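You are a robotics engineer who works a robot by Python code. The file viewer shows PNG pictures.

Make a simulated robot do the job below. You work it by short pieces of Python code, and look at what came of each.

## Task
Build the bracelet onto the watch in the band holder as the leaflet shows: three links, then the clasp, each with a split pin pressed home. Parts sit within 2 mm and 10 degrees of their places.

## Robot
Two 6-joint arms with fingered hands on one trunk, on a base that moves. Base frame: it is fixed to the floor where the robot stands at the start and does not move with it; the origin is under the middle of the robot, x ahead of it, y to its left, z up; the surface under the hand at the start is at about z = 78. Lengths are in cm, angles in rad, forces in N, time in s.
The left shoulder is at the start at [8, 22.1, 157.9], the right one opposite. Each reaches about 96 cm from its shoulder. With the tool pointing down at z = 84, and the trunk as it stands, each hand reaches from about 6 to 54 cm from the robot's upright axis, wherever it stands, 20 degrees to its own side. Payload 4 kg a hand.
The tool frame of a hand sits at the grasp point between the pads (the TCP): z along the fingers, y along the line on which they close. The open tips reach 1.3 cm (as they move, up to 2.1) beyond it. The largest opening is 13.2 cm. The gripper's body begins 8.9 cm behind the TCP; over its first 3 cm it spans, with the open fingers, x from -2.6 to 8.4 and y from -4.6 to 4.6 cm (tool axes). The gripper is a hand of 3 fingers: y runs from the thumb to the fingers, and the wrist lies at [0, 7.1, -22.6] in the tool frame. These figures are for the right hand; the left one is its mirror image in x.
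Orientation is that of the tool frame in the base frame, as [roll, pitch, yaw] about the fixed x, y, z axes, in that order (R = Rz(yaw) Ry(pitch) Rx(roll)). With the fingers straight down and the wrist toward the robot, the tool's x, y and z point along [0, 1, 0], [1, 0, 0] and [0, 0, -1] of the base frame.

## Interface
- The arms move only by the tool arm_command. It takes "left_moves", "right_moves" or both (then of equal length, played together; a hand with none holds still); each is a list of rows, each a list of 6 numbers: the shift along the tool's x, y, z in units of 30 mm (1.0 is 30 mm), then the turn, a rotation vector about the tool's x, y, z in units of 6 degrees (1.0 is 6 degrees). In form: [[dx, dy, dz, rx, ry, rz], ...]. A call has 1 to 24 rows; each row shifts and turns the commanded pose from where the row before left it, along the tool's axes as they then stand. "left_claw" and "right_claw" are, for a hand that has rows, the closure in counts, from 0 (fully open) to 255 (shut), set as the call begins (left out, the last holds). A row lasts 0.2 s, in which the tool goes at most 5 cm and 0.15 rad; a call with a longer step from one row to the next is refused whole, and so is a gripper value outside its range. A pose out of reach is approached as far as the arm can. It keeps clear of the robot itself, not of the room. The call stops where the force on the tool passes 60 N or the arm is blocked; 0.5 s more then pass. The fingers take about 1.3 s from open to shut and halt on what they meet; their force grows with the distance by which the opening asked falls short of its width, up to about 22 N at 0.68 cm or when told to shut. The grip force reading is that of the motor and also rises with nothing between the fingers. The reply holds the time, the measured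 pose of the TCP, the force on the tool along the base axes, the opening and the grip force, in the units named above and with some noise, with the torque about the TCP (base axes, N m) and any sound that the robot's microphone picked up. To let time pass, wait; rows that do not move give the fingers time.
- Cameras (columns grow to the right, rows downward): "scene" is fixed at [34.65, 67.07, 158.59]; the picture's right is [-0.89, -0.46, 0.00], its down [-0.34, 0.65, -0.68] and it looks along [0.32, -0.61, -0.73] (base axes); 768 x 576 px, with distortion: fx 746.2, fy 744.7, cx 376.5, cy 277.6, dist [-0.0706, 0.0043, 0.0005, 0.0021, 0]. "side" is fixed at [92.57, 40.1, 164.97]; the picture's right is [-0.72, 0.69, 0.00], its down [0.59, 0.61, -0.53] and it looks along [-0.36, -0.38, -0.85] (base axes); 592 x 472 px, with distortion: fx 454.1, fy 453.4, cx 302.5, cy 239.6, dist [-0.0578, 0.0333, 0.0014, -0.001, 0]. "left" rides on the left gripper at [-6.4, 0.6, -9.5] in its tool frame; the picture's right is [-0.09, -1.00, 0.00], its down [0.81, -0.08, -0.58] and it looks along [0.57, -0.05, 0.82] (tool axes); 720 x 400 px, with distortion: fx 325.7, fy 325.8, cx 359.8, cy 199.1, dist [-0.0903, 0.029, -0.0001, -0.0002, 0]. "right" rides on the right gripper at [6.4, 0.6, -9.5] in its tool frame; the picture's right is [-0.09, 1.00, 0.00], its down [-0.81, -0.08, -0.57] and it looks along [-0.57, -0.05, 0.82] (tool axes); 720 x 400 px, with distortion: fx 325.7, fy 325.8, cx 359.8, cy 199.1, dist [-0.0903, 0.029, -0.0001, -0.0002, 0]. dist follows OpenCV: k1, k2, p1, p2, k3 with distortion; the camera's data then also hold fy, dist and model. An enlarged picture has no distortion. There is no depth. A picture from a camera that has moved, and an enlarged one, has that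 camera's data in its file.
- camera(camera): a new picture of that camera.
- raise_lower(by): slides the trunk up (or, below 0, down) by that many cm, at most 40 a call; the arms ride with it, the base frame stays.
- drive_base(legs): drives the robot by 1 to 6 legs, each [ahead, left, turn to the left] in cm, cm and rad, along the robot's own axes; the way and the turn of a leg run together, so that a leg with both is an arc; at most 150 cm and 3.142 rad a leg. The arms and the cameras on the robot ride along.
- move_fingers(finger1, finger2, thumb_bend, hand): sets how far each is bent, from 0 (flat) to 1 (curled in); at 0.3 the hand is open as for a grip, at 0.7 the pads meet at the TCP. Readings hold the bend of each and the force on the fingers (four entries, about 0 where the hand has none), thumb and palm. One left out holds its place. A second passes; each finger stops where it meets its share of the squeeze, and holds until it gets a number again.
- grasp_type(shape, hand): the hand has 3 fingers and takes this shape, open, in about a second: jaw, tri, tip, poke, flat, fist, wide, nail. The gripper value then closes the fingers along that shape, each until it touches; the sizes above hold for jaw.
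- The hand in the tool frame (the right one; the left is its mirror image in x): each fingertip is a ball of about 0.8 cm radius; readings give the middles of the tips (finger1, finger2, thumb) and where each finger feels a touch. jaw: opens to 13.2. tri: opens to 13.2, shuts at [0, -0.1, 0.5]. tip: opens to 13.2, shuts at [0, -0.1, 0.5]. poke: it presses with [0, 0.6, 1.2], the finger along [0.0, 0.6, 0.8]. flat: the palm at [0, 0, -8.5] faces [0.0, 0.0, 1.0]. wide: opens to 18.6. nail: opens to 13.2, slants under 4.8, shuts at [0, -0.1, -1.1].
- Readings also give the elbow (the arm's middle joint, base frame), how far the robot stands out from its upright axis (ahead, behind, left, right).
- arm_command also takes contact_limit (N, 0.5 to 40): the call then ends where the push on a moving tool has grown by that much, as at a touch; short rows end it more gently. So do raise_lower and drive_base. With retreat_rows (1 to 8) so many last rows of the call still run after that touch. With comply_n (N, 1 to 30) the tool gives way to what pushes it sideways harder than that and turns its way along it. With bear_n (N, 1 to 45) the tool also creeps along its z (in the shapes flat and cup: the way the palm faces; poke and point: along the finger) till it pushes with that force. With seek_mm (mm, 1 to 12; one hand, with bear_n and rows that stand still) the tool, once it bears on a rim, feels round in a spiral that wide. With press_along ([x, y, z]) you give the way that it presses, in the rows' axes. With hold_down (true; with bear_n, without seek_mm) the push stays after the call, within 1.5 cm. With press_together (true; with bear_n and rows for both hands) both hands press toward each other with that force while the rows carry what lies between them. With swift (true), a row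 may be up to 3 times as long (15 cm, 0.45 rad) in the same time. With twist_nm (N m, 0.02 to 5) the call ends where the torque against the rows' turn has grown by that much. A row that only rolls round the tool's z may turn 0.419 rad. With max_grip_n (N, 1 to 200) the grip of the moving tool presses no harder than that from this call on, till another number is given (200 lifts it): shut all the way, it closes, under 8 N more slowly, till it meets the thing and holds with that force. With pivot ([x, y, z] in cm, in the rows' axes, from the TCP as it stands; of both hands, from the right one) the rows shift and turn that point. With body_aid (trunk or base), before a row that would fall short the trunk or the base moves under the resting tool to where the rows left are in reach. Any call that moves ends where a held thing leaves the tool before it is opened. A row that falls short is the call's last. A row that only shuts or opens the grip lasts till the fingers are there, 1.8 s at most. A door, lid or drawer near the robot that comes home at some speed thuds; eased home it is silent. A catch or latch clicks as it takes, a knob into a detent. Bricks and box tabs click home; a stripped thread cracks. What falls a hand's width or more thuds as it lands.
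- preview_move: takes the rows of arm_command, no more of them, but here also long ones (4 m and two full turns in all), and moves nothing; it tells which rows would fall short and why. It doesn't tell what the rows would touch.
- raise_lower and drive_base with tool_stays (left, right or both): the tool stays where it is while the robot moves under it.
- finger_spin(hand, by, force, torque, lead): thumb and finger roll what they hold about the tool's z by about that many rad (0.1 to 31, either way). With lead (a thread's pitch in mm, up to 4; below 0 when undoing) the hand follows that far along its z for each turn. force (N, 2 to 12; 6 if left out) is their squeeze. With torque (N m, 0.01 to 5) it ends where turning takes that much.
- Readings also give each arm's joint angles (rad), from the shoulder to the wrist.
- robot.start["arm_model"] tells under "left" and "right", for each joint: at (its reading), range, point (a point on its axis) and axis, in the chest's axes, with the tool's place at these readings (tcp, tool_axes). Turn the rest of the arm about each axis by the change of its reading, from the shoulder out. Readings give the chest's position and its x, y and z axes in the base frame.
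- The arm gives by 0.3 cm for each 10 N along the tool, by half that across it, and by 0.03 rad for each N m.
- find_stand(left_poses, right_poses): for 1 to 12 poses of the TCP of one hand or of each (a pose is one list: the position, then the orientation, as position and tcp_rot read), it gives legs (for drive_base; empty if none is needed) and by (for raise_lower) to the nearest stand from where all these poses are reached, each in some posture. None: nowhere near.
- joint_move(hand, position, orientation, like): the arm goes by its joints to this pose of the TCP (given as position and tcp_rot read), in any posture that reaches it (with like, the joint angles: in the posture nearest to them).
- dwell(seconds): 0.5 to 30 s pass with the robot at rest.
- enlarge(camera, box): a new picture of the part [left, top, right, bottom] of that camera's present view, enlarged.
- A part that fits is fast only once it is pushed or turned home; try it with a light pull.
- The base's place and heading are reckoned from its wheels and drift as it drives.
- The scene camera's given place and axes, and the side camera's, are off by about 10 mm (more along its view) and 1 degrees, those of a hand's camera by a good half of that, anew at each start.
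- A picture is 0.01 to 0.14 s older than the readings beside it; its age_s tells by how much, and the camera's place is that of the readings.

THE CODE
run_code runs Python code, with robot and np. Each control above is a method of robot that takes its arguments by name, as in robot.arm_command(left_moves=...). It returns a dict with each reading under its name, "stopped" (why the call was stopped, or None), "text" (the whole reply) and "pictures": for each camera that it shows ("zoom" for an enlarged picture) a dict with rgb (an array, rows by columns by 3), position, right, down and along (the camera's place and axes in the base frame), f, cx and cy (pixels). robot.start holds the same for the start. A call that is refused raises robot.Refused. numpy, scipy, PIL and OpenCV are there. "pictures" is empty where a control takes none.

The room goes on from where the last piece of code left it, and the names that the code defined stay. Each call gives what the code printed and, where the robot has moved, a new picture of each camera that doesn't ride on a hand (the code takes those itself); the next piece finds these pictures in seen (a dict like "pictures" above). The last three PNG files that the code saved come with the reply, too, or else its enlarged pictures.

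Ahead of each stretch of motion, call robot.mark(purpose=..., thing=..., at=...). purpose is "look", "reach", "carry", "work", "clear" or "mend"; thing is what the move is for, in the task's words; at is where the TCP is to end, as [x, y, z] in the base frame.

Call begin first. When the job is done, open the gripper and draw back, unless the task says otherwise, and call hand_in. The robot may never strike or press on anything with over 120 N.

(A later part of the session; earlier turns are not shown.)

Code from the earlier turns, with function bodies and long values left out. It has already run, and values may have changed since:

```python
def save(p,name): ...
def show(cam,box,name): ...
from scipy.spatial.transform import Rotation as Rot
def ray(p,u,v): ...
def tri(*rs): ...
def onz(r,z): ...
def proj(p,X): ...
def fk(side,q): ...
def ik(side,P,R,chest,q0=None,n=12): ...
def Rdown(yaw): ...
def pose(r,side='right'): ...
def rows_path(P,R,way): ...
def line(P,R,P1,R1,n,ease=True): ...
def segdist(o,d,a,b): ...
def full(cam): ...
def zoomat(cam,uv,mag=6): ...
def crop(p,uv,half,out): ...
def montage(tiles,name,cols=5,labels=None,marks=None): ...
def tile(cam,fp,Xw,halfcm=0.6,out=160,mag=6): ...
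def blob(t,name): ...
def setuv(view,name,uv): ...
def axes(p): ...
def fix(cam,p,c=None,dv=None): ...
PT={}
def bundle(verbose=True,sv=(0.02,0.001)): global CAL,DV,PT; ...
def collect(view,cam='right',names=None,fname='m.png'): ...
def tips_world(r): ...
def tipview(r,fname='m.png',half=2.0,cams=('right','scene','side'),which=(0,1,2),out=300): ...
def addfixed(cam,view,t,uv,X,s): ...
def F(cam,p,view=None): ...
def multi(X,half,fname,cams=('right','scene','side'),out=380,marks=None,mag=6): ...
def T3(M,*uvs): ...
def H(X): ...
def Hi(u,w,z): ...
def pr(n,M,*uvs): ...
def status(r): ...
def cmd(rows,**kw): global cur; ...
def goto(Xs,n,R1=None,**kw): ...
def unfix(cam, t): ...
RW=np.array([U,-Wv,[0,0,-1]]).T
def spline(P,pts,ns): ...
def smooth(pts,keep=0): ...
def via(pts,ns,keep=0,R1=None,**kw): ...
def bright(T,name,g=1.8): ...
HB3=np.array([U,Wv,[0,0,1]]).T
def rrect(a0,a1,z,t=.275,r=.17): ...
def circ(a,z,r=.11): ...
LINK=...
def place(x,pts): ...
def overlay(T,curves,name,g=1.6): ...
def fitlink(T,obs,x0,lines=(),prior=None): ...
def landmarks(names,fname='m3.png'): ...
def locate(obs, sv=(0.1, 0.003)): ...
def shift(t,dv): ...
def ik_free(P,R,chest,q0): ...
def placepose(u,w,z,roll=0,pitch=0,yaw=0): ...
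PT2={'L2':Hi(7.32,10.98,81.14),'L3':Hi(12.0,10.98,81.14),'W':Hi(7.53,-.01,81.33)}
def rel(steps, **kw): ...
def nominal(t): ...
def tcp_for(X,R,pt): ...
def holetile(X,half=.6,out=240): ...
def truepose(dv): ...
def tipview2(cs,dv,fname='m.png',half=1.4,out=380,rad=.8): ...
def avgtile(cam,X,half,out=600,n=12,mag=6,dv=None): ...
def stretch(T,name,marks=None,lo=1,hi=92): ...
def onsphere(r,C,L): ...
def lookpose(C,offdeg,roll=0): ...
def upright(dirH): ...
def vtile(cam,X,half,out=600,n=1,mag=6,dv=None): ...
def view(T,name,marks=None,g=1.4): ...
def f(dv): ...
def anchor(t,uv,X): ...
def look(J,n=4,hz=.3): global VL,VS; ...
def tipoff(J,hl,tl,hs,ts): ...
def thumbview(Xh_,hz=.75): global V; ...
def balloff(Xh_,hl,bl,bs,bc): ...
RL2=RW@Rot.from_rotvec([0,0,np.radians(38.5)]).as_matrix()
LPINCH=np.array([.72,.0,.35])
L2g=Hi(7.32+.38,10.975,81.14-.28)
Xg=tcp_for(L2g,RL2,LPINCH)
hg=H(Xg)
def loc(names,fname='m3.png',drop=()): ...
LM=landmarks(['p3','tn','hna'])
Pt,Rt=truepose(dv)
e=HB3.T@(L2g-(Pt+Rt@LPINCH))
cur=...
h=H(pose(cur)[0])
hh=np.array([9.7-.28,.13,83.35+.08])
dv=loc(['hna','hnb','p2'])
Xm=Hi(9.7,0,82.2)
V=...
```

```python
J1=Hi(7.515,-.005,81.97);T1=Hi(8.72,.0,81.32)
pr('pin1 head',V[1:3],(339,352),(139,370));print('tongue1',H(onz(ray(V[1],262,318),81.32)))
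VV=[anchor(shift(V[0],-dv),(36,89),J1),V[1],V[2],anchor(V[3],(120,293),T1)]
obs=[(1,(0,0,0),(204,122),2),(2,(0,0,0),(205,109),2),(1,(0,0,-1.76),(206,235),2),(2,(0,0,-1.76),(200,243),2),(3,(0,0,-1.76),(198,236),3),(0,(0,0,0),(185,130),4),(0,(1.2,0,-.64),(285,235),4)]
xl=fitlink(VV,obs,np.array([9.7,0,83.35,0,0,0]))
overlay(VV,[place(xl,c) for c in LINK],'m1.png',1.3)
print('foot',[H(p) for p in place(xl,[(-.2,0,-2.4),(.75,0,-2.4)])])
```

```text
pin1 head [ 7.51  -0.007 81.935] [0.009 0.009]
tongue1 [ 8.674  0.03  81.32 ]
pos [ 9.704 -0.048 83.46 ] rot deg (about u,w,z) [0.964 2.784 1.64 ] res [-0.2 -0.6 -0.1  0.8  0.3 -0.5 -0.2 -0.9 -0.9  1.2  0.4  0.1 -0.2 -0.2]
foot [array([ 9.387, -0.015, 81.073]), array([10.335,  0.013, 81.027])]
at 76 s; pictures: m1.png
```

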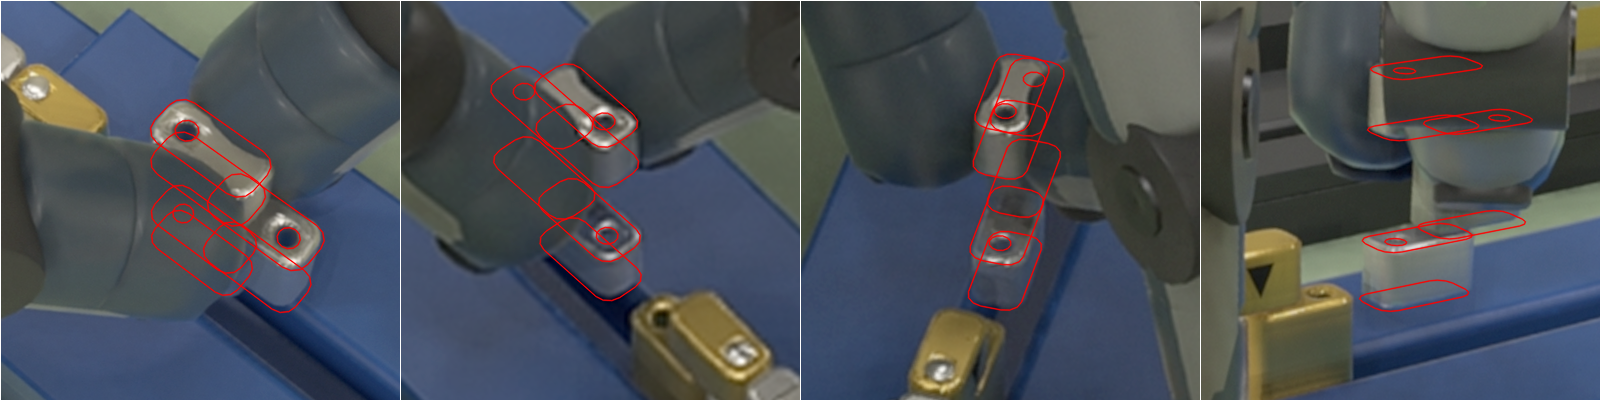

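```python
def moveheld(Xnow,Xto,Rc,n,still=0,**kw):
    # turn by Rc (base axes) about the held point Xnow and bring it to Xto; the turn and the side shift are done in the first rows
    P,R=pose(cur);w=Rot.from_matrix(Rc).as_rotvec();way=[];d=np.array(Xto)-Xnow
    for i in range(1,n+1):
        f=min(1,i/2);t=i/n;s=.4*t+.6*(1-(1-t)**2);Rf=Rot.from_rotvec(w*f).as_matrix()
        way.append((Xnow+np.array([d[0]*f,d[1]*f,d[2]*s])+Rf@(P-Xnow),Rf@R))
    return cmd(rows_path(P,R,way)+[[0]*6]*still,**kw)
Rc=HB3@Rot.from_rotvec(-xl[3:]*[.8,.85,.8]).as_matrix()@HB3.T
r=moveheld(Hi(*xl[:3]),Hi(9.6,-.01,81.97),Rc,8,still=2,contact_limit=4)
Xm=Hi(9.3,0,81.3)
V=[vtile('right',Xm,1.7,out=400,mag=3),vtile('side',Xm,1.7,out=400,n=2),vtile('scene',Xm,1.7,out=400),vtile('left',Xm,1.7,out=400,mag=5)];view(V,'m1.png',[J1,T1,Hi(9.6,0,81.96)])
```

```text
t 77.7 H [ 9.395  0.242 81.89 ] rot err [0.005 0.045 0.691] F [-1.4, -0.1, 0.0] w 0.31 grip 5.7 stopped None
  tips [[1.2, 0.58, 0.3], [-1.18, 7.45, 0.63], [-0.03, -0.75, 0.28]] bend [0.71, 0.29, 0.72] ff [6.4, 0.0, 0.0, 0.1, 5.9, 0.0] chest z 145.73
   left_mean force [-0.06, 0.27, -0.29]
   right_mean force [-0.51, -0.3, 1.11]
   right_touch [[0.77, 0.26, 0.37], None, [0.46, -0.2, 0.32]]
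at 78 s; pictures: scene, side, m1.png
```

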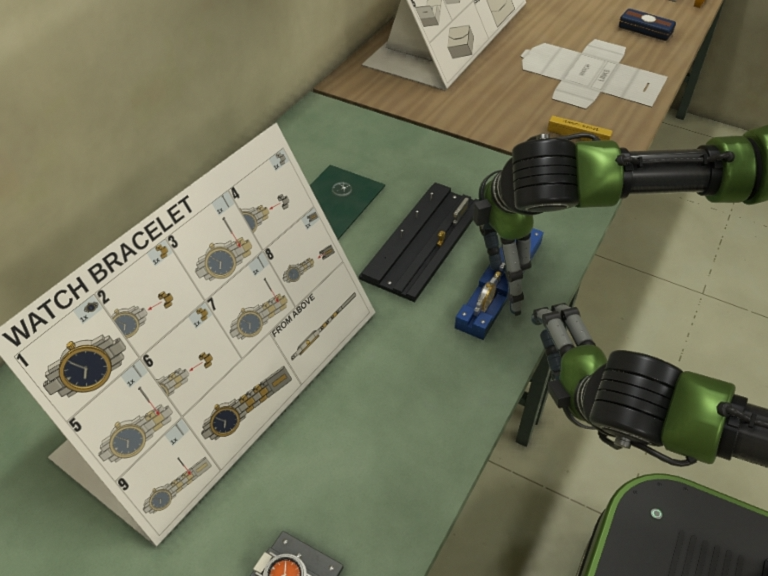

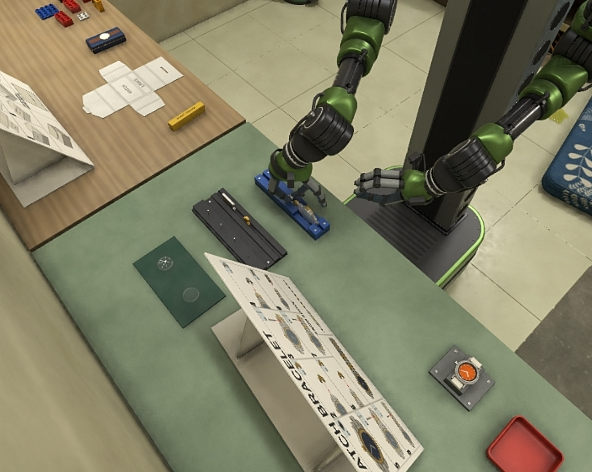

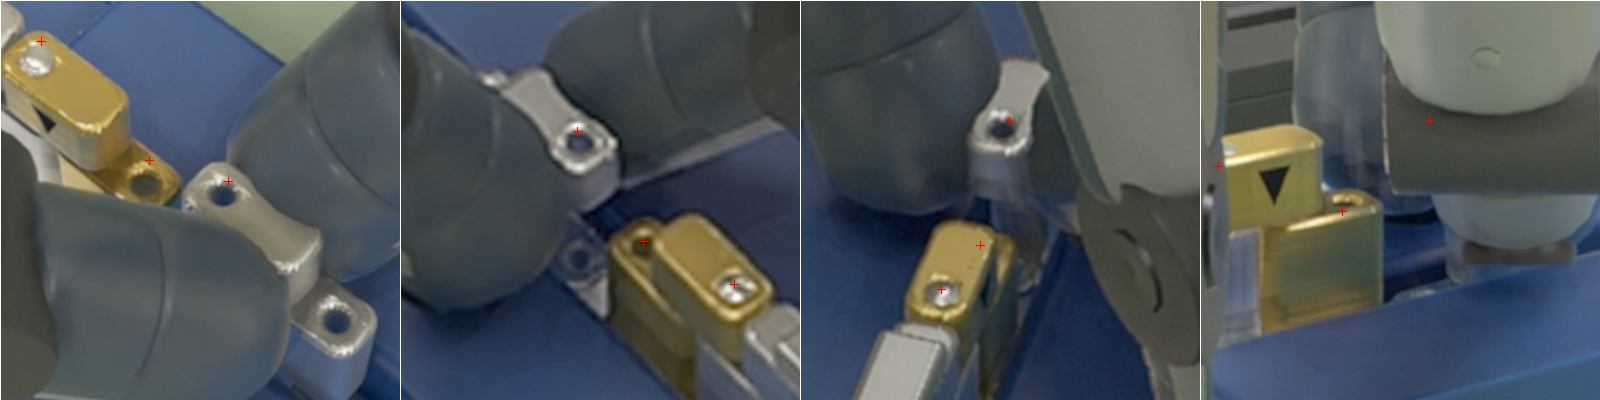

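```python
T1=Hi(8.705,.0,81.32)
VV=[anchor(V[0],(146,184),T1),V[1],V[2]]
obs=[(1,(0,0,0),(177,143),2),(2,(0,0,0),(201,126),2),(1,(0,0,-1.76),(178,258),3),(0,(0,0,0),(223,194),3),(0,(1.2,0,-.64),(335,321),3)]
xl=fitlink(VV,obs,np.array([9.6,0,81.96,0,0,0]))
du=8.705-xl[0];dw=-xl[1]*.7;print(du,dw)
r=rel([(du*.25,dw,.015),(du*.25,0,.0),(du*.2,0,0),(du*.15,0,0),(du*.1,0,0),(du*.05,0,0),(0,0,0),(0,0,0)],contact_limit=4)
Xm=Hi(8.7,0,81.6)
V=[vtile('right',Xm,1.5,out=500,mag=4),vtile('side',Xm,1.5,out=500,n=2),vtile('scene',Xm,1.5,out=500)];view(V,'m1.png',[J1,Hi(8.705,0,81.96)])
```

```text
pos [ 9.519  0.067 81.954] rot deg (about u,w,z) [-1.518 -1.875 -0.569] res [ 0.3 -0.5 -0.7  0.3 -0.  -0.1  0.3  0.6 -0.3 -0.3]
-0.8138247012473734 -0.04693407095498625
t 79.5 H [ 8.547  0.175 81.82 ] rot err [0.005 0.045 0.691] F [-0.4, -1.0, -0.1] w 0.31 grip 6.1 stopped None
  tips [[1.2, 0.58, 0.3], [-1.18, 7.45, 0.63], [-0.03, -0.75, 0.28]] bend [0.71, 0.29, 0.72] ff [5.9, 0.0, 0.0, 0.0, 6.3, 0.1] chest z 145.73
   left_mean force [0.57, 0.11, 0.13]
   right_mean force [0.02, -0.19, 0.75]
   right_touch [[0.81, 0.27, 0.31], None, [0.37, -0.24, 0.26]]
at 80 s; pictures: scene, side, m1.png
```

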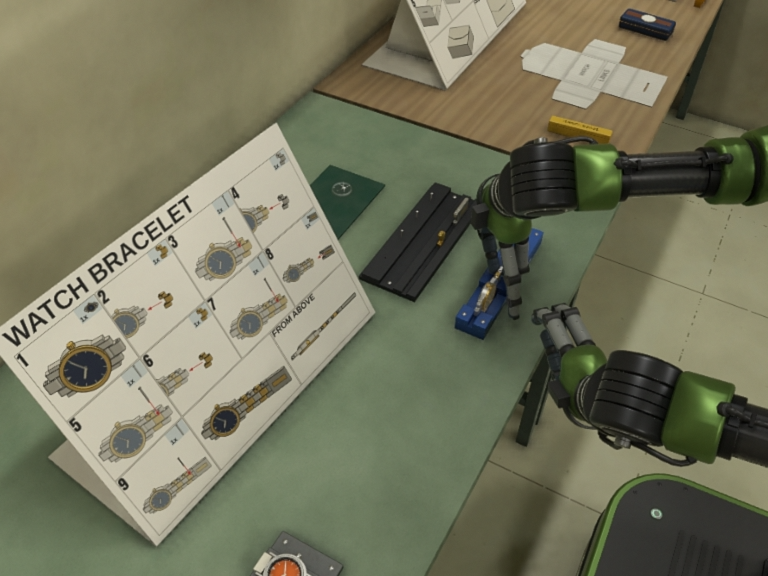

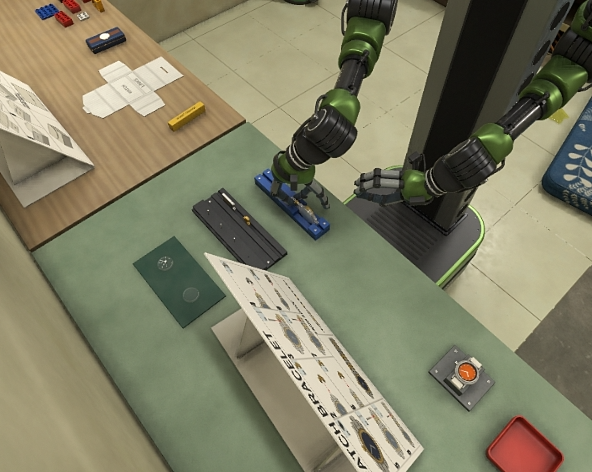

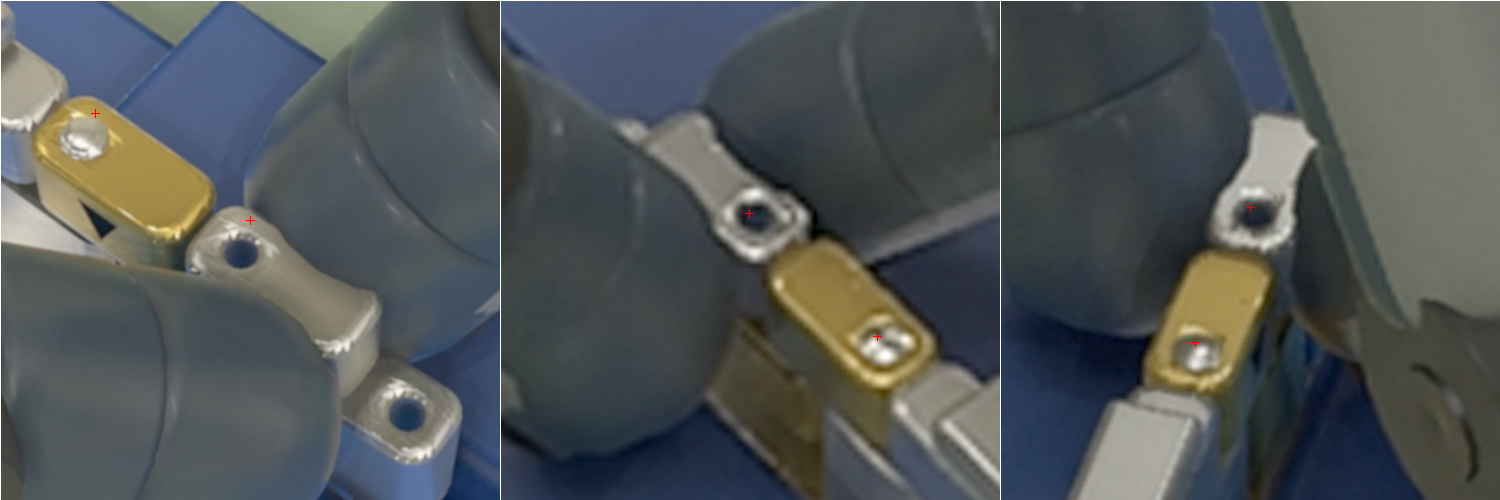

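```python
a=pr('pin1',V[1:],(384,342),(196,351));J1=Hi(*a)
VV=[anchor(V[0],(84,137),J1),V[1],V[2]]
obs=[(1,(0,0,0),(254,215),2),(2,(0,0,0),(253,213),2),(0,(0,0,0),(240,250),2),(0,(1.2,0,-.64),(406,410),2)]
xl=fitlink(VV,obs,np.array([8.7,0,81.96,0,0,0]),prior=np.array([1,1,1,.02,.2,.2]))
robot.mark(purpose='clear',thing='second link (steel)',at=[float(v) for v in pose(cur)[0]+[0,0,4]])
cur=robot.move_fingers(finger1=.675,thumb_bend=.675,hand='right');status(cur)
V=[vtile('right',Xm,1.5,out=500,mag=4),vtile('side',Xm,1.5,out=500,n=2),vtile('scene',Xm,1.5,out=500)];view(V,'m1.png',[J1,Hi(8.705,0,81.96)])
```

```text
pin1 [ 7.473 -0.022 81.944] [0.002 0.002]
pos [ 8.695 -0.029 81.927] rot deg (about u,w,z) [-0.001 -4.407 -0.119] res [ 0.2  0.3  0.7  0.1  0.6 -0.4 -0.1 -0.1 -0.  -0.  -0.  -0.  -0.4 -0. ]
t 80.9 H [ 8.581  0.327 82.05 ] rot err [0.009 0.043 0.691] F [1.0, -1.0, 5.9] w 1.55 grip 2.3 stopped None
  tips [[1.17, 1.34, 0.35], [-1.18, 7.45, 0.63], [-0.01, -1.51, 0.64]] bend [0.67, 0.29, 0.68] ff [0.0, 0.0, 0.0, 0.0, 4.9, 0.0] chest z 145.67
   left_mean force [0.02, 0.11, -0.22]
   right_mean force [-0.18, 0.14, 1.89]
   right_touch [None, None, [-0.51, -1.55, 1.56]]
at 81 s; pictures: scene, side, m1.png
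```

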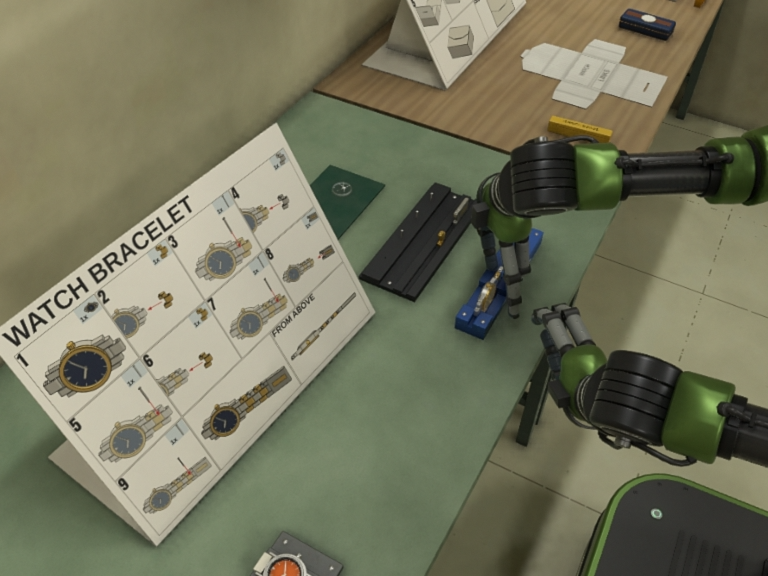

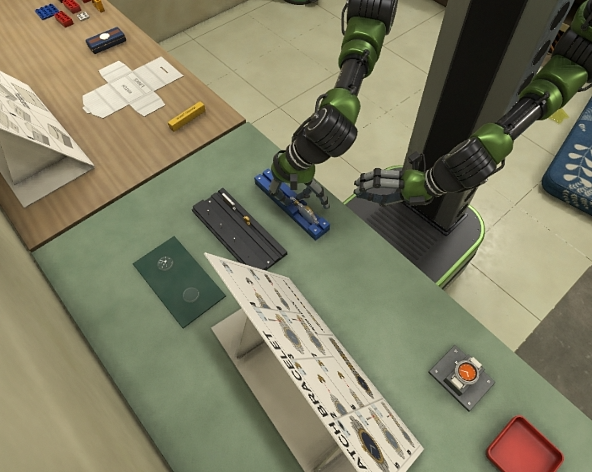

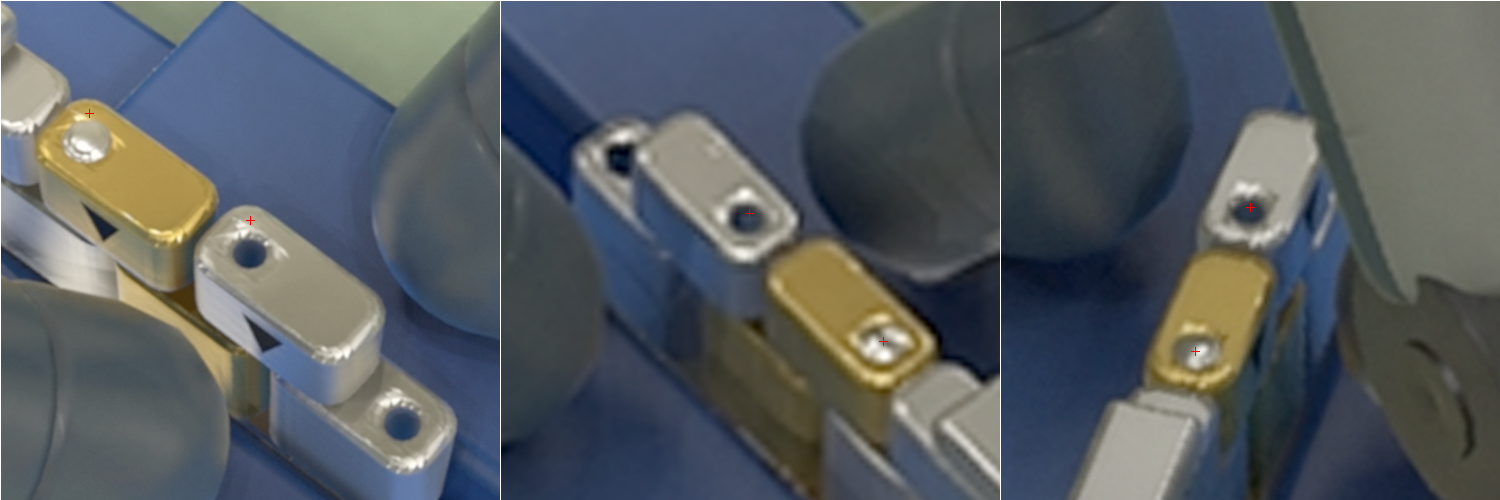

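```python
VV=[anchor(V[0],(87,141),J1+[0,0,.02]),V[1],V[2]]
obs=[(1,(0,0,0),(245,217),2),(2,(0,0,0),(246,208),2),(0,(0,0,0),(250,253),2),(0,(1.2,0,-.64),(400,421),2),(1,(1.2,0,-.64),(122,156),3)]
xl=fitlink(VV,obs,np.array([8.7,0,81.96,0,0,0]),prior=np.array([1,1,1,.02,.2,.2]))
for n,uv in [('L1 front',(50,113)),('L1 rear',(205,219)),('L2 front',(208,222)),('L2 hole',(250,253)),('L2 rear',(366,336))]: print(n,H(onz(ray(VV[0],*uv),81.94)))
print(H(J1))
```

```text
pos [ 8.715  0.02  81.931] rot deg (about u,w,z) [-0.012  1.047 -2.205] res [ 0.4  0.1  0.8  0.4  1.  -0.6  1.  -0.2  1.6  0.3  0.   0.  -0.  -0.   0.1 -0.2]
L1 front [ 7.153 -0.001 81.94 ]
L1 rear [ 8.363  0.015 81.94 ]
L2 front [ 8.39  0.01 81.94]
L2 hole [ 8.714  0.002 81.94 ]
L2 rear [ 9.571 -0.005 81.94 ]
[ 7.473 -0.022 81.944]
at 81 s; pictures: none, as the robot has not moved
```

```python
J2=Hi(8.71,.01,81.95)
r=rel([(0,0,.8),(0,0,1.4),(0,0,1.4),(0,0,.8)])
RP=RW@Rot.from_rotvec([0,0,np.radians(8)]).as_matrix()
PP=np.array([-.47,-.1,.06])   # where the pin's head should be in the tool before the pinch
Xg=tcp_for(PT['p2'],RP,PP);hg=H(Xg);print(hg)
robot.mark(purpose='reach',thing='second split pin',at=[float(v) for v in Xg])
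r=via([Hi(hg[0],hg[1]-1.2,85.0),Hi(hg[0],hg[1],83.2),Hi(hg[0],hg[1],hg[2]+.12)],[7,2,3],R1=RP,right_claw=222)
dv=loc(['p2','p3','hna','tn']);save(full('right'),'r.png')
Pt,Rt=truepose(dv);e=HB3.T@(PT['p2']-(Pt+Rt@PP));print('error',e)
```

```text
t 82.3 H [ 8.481  0.092 86.29 ] rot err [0.004 0.043 0.689] F [-0.1, 0.6, 0.8] w 1.47 grip 0.0 stopped None
  tips [[1.25, 1.19, 0.48], [-1.18, 7.45, 0.63], [0.04, -1.42, 0.36]] bend [0.67, 0.29, 0.67] ff [0.0, 0.0, 0.0, 0.0, 0.0, 0.0] chest z 145.64
[10.399 16.222 81.198]
t 85.2 H [10.524 16.287 81.29 ] rot err [0.007 0.    0.147] F [-0.3, -0.4, -0.8] w 1.64 grip 0.0 stopped None
  tips [[1.16, 1.57, 0.51], [-1.23, 1.69, 0.54], [0.01, -1.72, 0.39]] bend [0.65, 0.65, 0.65] ff [0.0, 0.0, 0.1, 0.1, 0.0, 0.1] chest z 145.66
[('p2', array([78.596, 76.184])), ('p3', array([77.539, 73.037])), ('hna', array([84.271, 77.691])), ('tn', array([80.053, 75.568]))]
dv (u,w,z) [-0.039 -0.004 -0.025] rot [0.001 0.001 0.   ] res [-0.  -0.3  0.1  0.2  0.  -0.2 -0.1  0.3]
error [-0.075 -0.071 -0.077]
at 85 s; pictures: scene, side, m3.png, r.png
```

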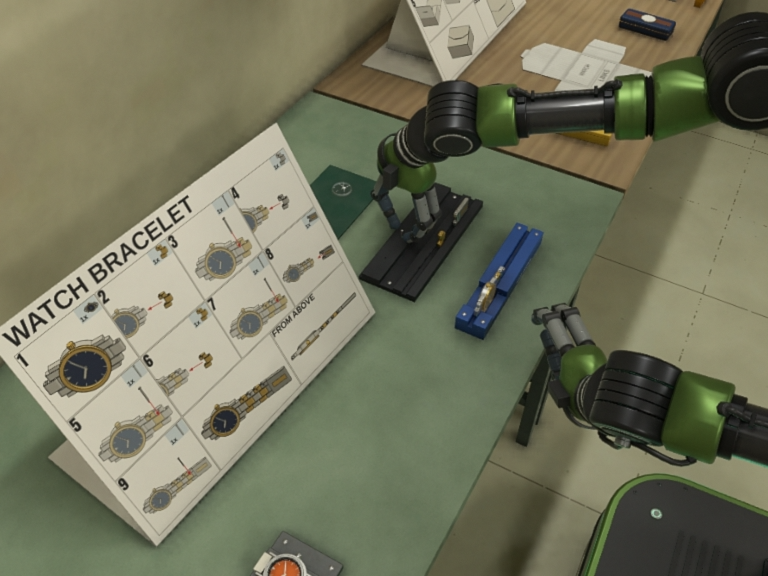

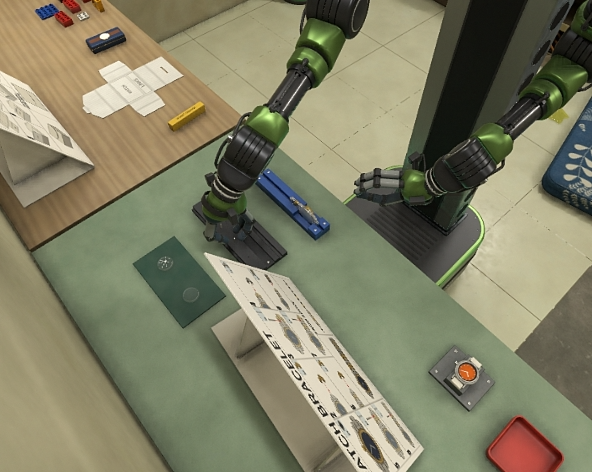

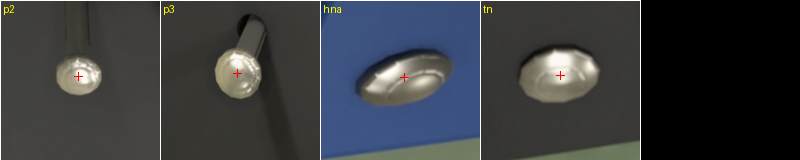

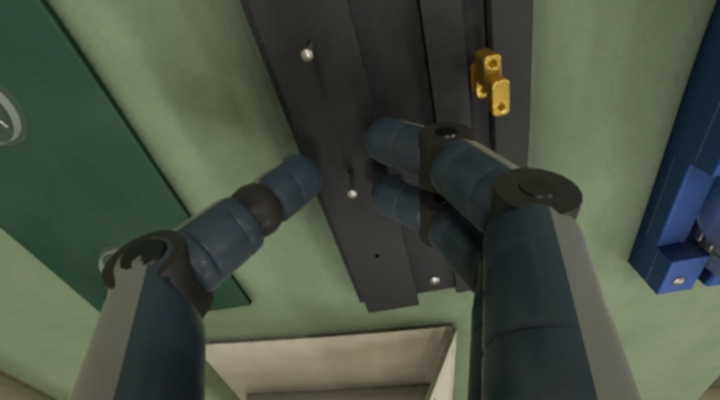

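```python
r=rel([e*[.7,.7,1.2]])
dv=loc(['p2','p3','hna','tn']);Pt,Rt=truepose(dv);e=HB3.T@(PT['p2']-(Pt+Rt@PP));print('error',e)
if np.abs(e).max()<.15:
    cur=robot.move_fingers(finger2=.76,thumb_bend=.735,hand='right');status(cur)
Xm=PT['p2']-[0,0,.6]
V=[vtile('right',Xm,1.5,out=500,mag=4,dv=dv),vtile('side',Xm,1.5,out=500,n=2),vtile('scene',Xm,1.5,out=500)];view(V,'m1.png',[PT['p2']],g=1.7)
```

```text
t 85.7 H [10.483 16.295 81.31 ] rot err [0.007 0.    0.148] F [0.3, 0.5, 0.9] w 1.64 grip 0.1 stopped None
  tips [[1.16, 1.57, 0.51], [-1.23, 1.69, 0.54], [0.01, -1.72, 0.39]] bend [0.65, 0.65, 0.65] ff [0.1, 0.1, 0.0, 0.0, 0.0, 0.1] chest z 145.66
[('p2', array([91.537, 95.527])), ('p3', array([88.722, 88.312])), ('hna', array([112.057, 100.449])), ('tn', array([96.847, 98.225]))]
dv (u,w,z) [ 0.045  0.056 -0.148] rot [ 0.002 -0.001 -0.001] res [-0.1 -0.6  0.1  0.2 -0.1 -0.1 -0.   0.3]
error [-0.138 -0.155  0.034]
at 86 s; pictures: scene, side, m3.png, m1.png
```

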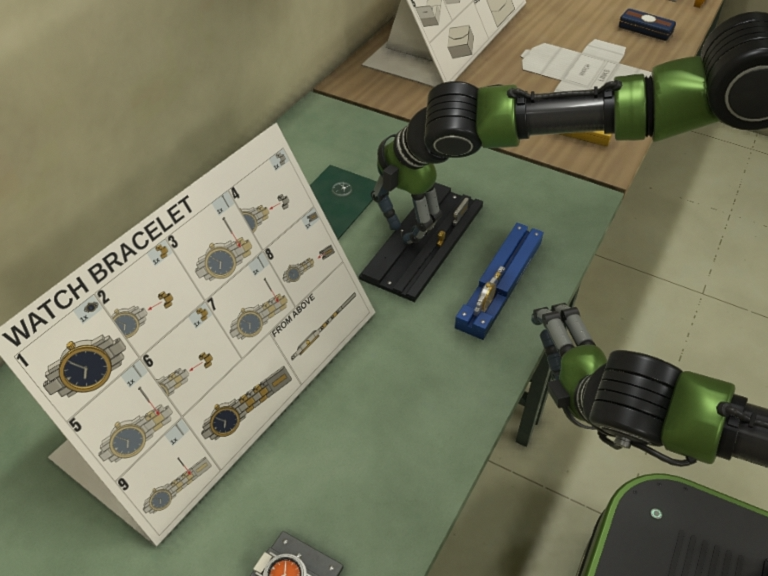

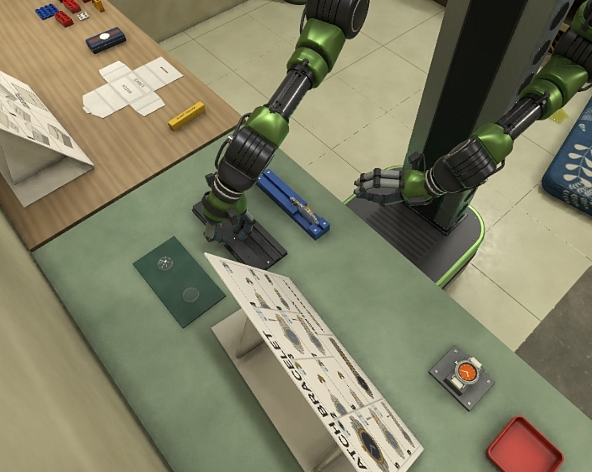

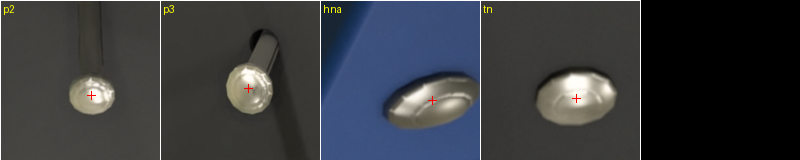

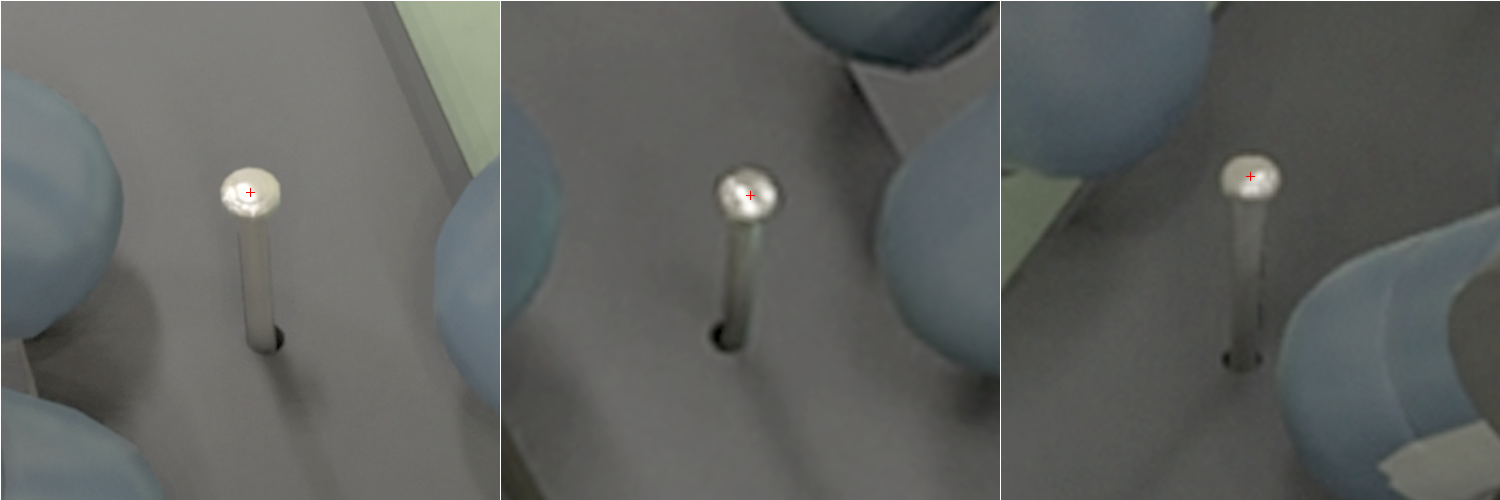

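```python
cur=robot.move_fingers(finger2=.76,thumb_bend=.735,hand='right');status(cur)
V=[vtile('right',Xm,1.5,out=500,mag=4,dv=dv),vtile('side',Xm,1.5,out=500,n=2),vtile('scene',Xm,1.5,out=500)];view(V,'m1.png',[PT['p2']],g=1.7)
```

```text
t 87.0 H [10.463 16.294 81.32 ] rot err [0.007 0.    0.148] F [0.9, 0.3, -0.4] w 0.71 grip 2.1 stopped None
  tips [[1.16, 1.57, 0.51], [-1.23, 0.14, -0.02], [0.04, -0.19, 0.13]] bend [0.65, 0.74, 0.74] ff [0.1, 1.2, 0.1, 0.1, 2.1, 0.0] chest z 145.66
   left_mean force [0.02, 0.19, -0.05]
   right_mean force [0.06, -0.08, 0.01]
   right_touch [None, [-0.47, 0.33, -0.01], [-0.34, 0.4, 0.27]]
at 87 s; pictures: scene, side, m1.png
```

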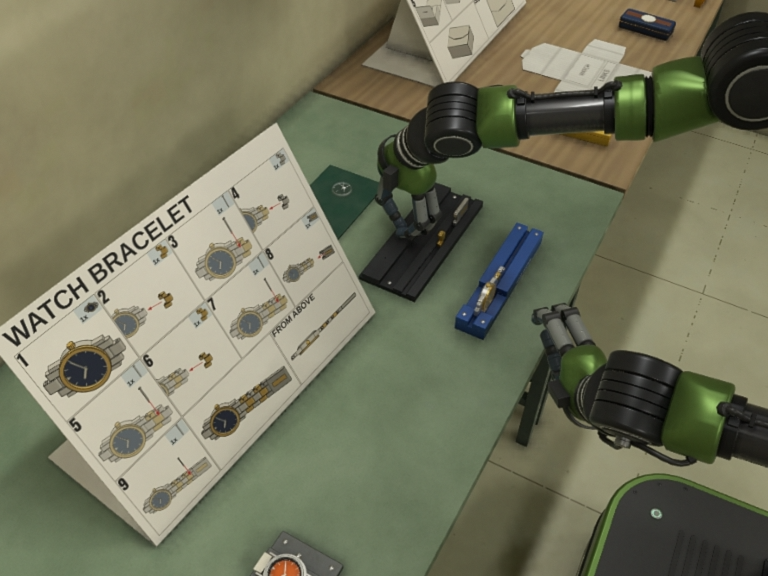

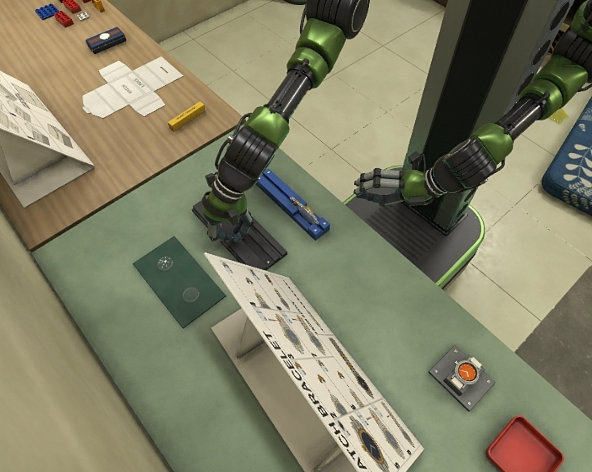

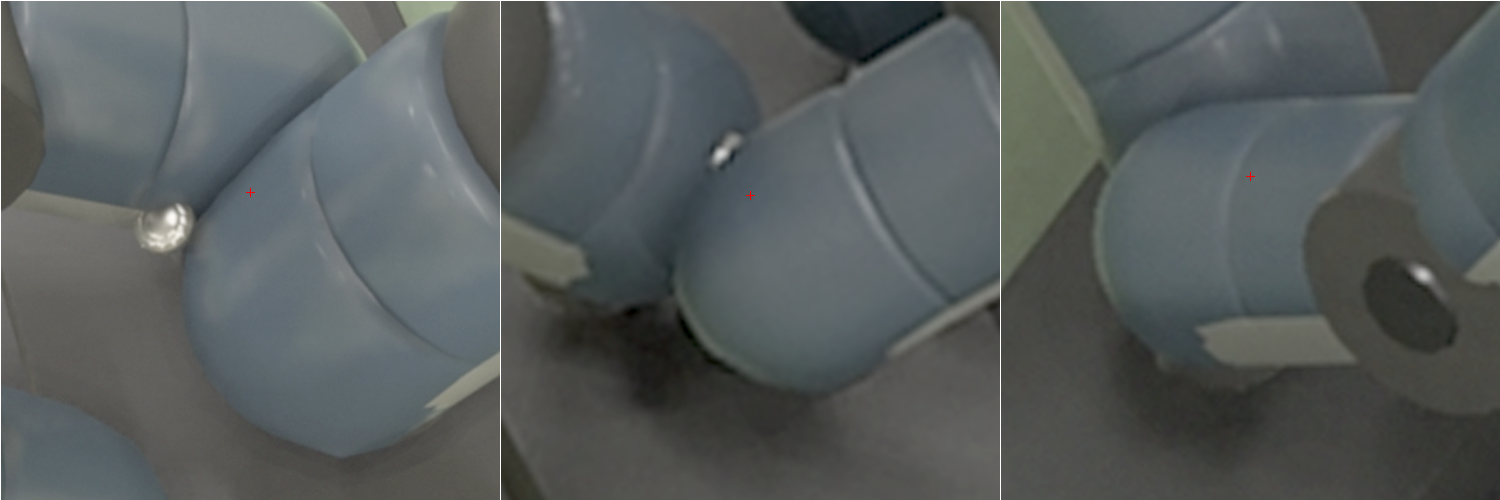

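```python
Xp=pr('head',V[:2],(165,226),(226,150));print('was',H(PT['p2']))
hole2=Hi(10.03,16.48,79.52)
V2=[vtile('left',hole2+[0,0,.6],1.5,out=500,n=3),vtile('side',hole2+[0,0,.3],1.2,out=500,n=5),vtile('scene',hole2+[0,0,.3],1.2,out=500,n=3)];stretch(V2,'m1.png',[hole2,Hi(*Xp)],hi=97)
```

```text
head [10.178 16.117 81.211] [0.291 0.291]
was [ 9.947 16.387 81.138]
at 87 s; pictures: m1.png
```

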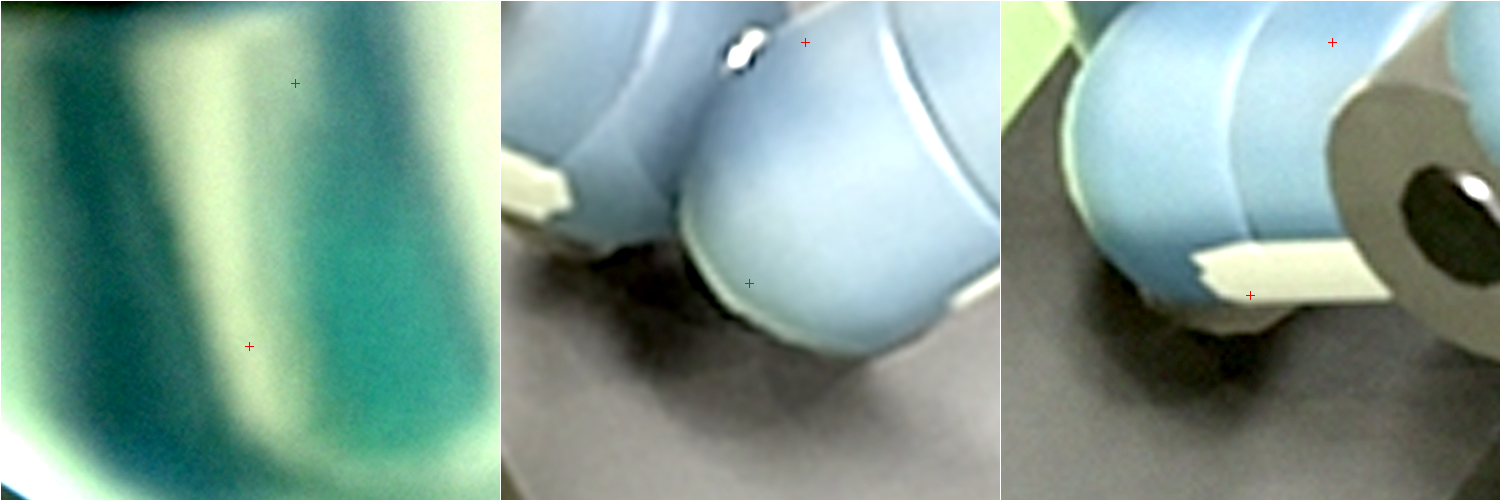

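```python
dv=loc(['p3','hna','tn'])
V=[vtile('right',Xm,1.8,out=700,mag=3,dv=dv),vtile('side',Xm,1.8,out=700,n=2)];view(V,'m1.png',[PT['p2'],hole2],g=1.7)
save(full('right'),'r.png');print(robot.camera(camera='right')['pictures']['right']['age_s'])
```

```text
[('p3', array([87.719, 88.191])), ('hna', array([112.193, 101.308])), ('tn', array([ 85.082, 105.37 ]))]
dv (u,w,z) [-0.007  0.049 -0.151] rot [-0.001 -0.004 -0.   ] res [-2.3 -0.7 -1.9  1.4  4.2 -0.8]
0.025
at 87 s; pictures: m3.png, m1.png, r.png
```

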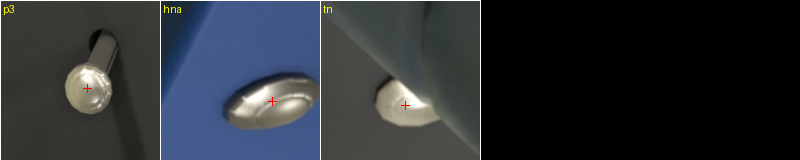

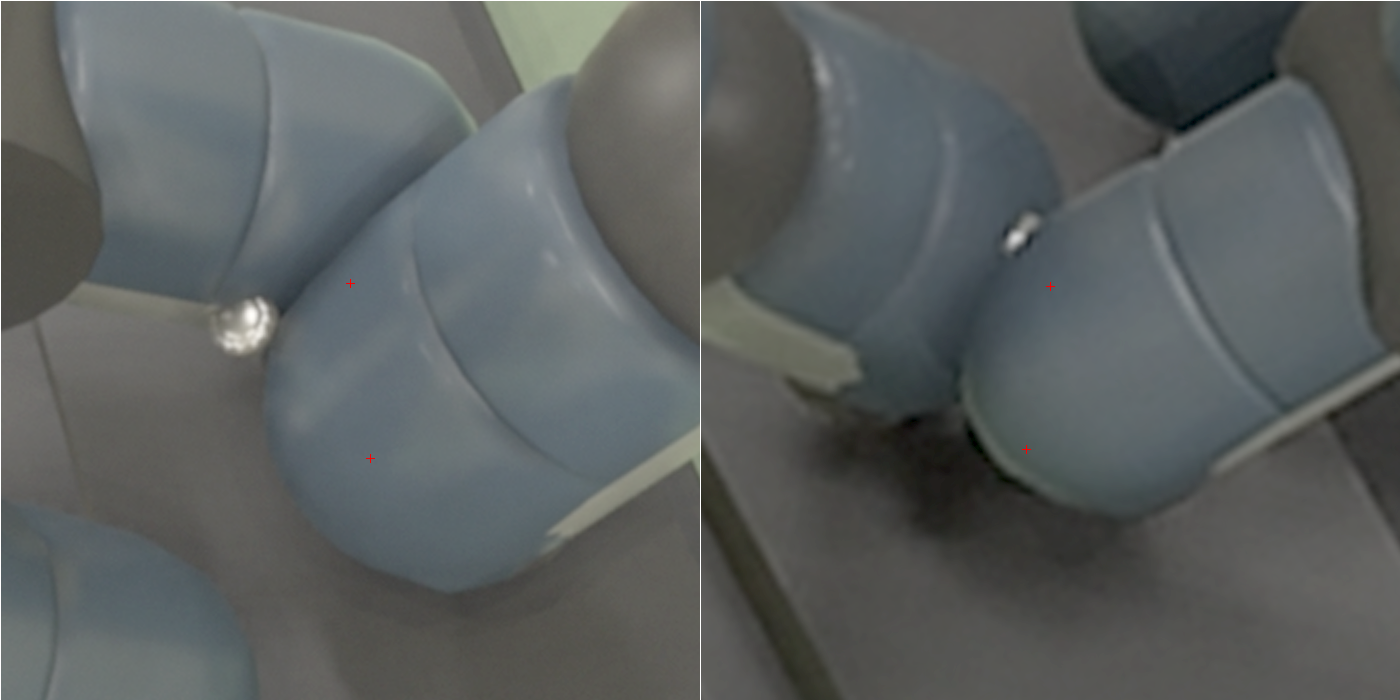

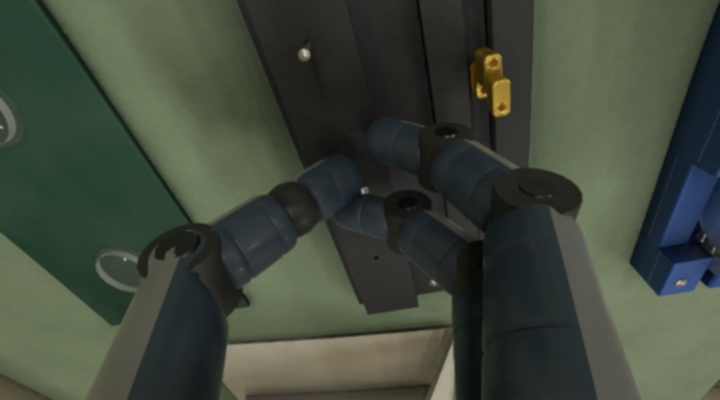

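```python
dv=locate([(landmarks(['p3'])['p3'][0],np.array([87.7,88.2]),PT['p3']),(landmarks(['hna'])['hna'][0],np.array([112.2,101.3]),PT['hna'])])
Xq=Hi(10.15,16.0,81.05)
V=[vtile('right',Xq,.8,out=700,n=3,dv=dv),vtile('side',Xq,.9,out=700,n=8)];stretch(V,'m1.png',[Xq],hi=99.7)
print(cur['text'][cur['text'].find('right_position'):][:700])
```

```text
[('p3', array([87.768, 88.159]))]
[('hna', array([112.13 , 101.314]))]
dv (u,w,z) [ 0.027  0.044 -0.131] rot [ 0.002 -0.002 -0.001] res [ 0.  -0.  -0.1 -0.1]
right_position: [67.86, -8.57, 81.32]
right_tcp_rot: [-3.135, 0.0, -1.763]
right_ft_force: [0.9, 0.3, -0.4]
right_mean force: [0.06, -0.08, 0.01]
right_wrist_torque: [-0.02, -0.02, -0.01]
right_width: 0.71
right_grip_force: 2.1
right_shape: fingers
right_bend: [0.65, 0.74, 0.74]
right_finger forces: [0.1, 1.2, 0.1, 0.1, 2.1, 0.0]
right_fingertips: [[1.16, 1.57, 0.51], [-1.23, 0.14, -0.02], [0.04, -0.19, 0.13]]
right_touch: [-, [-0.47, 0.33, -0.01], [-0.34, 0.4, 0.27]]
right_joint angles: [-0.274, 0.527, 0.0, 0.82, -0.445, -0.744, -2.438]
right_elbow: [29.51, -16.26, 115.21]
trunk travel left (down, up): [-71.0, 13.0]
robot x, y, heading: [-0.02, 0.41, -0.001]
stands out: [73.2, 29.0, 29.7, 3
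at 87 s; pictures: m3.png, m1.png
```

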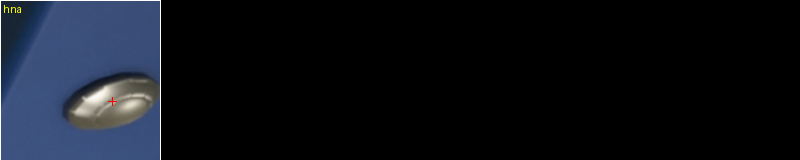

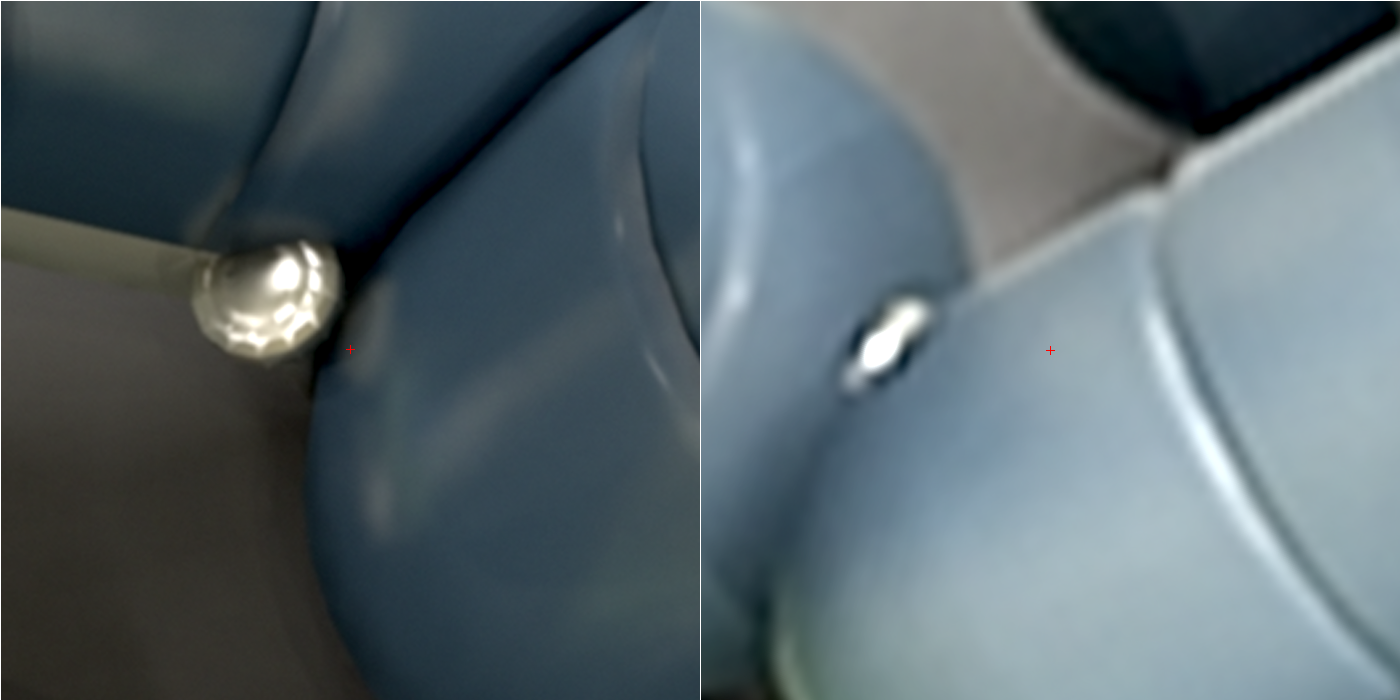

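```python
robot.mark(purpose='mend',thing='second split pin, rolled out of the pinch',at=[float(v) for v in Xg])
cur=robot.move_fingers(finger2=.665,thumb_bend=.665,hand='right');status(cur)
dv=loc(['p2','p3','hna','tn']);
V=[vtile('right',Xm,1.5,out=500,mag=4,dv=dv),vtile('side',Xm,1.5,out=500),vtile('scene',Xm,1.5,out=500)];view(V,'m1.png',[PT['p2'],hole2],g=1.7)
```

```text
t 87.9 H [10.463 16.294 81.3  ] rot err [0.007 0.    0.148] F [0.0, 0.6, -0.5] w 1.86 grip 0.0 stopped None
  tips [[1.16, 1.57, 0.51], [-1.23, 1.41, 0.42], [0.02, -1.45, 0.38]] bend [0.65, 0.67, 0.66] ff [0.0, 0.0, 0.0, 0.1, 0.0, 0.0] chest z 145.66
   left_mean force [0.26, 0.03, -0.22]
   right_mean force [0.36, -0.11, -0.3]
[('p2', array([133.105,  50.77 ])), ('p3', array([88.828, 88.628])), ('hna', array([111.819, 100.999])), ('tn', array([96.703, 98.999]))]
dv (u,w,z) [-0.108  0.13   0.23 ] rot [ 0.005 -0.018  0.002] res [-18.2  14.2  13.   -7.2   0.3  -1.1   4.8  -5.6]
at 88 s; pictures: scene, side, m3.png, m1.png
```

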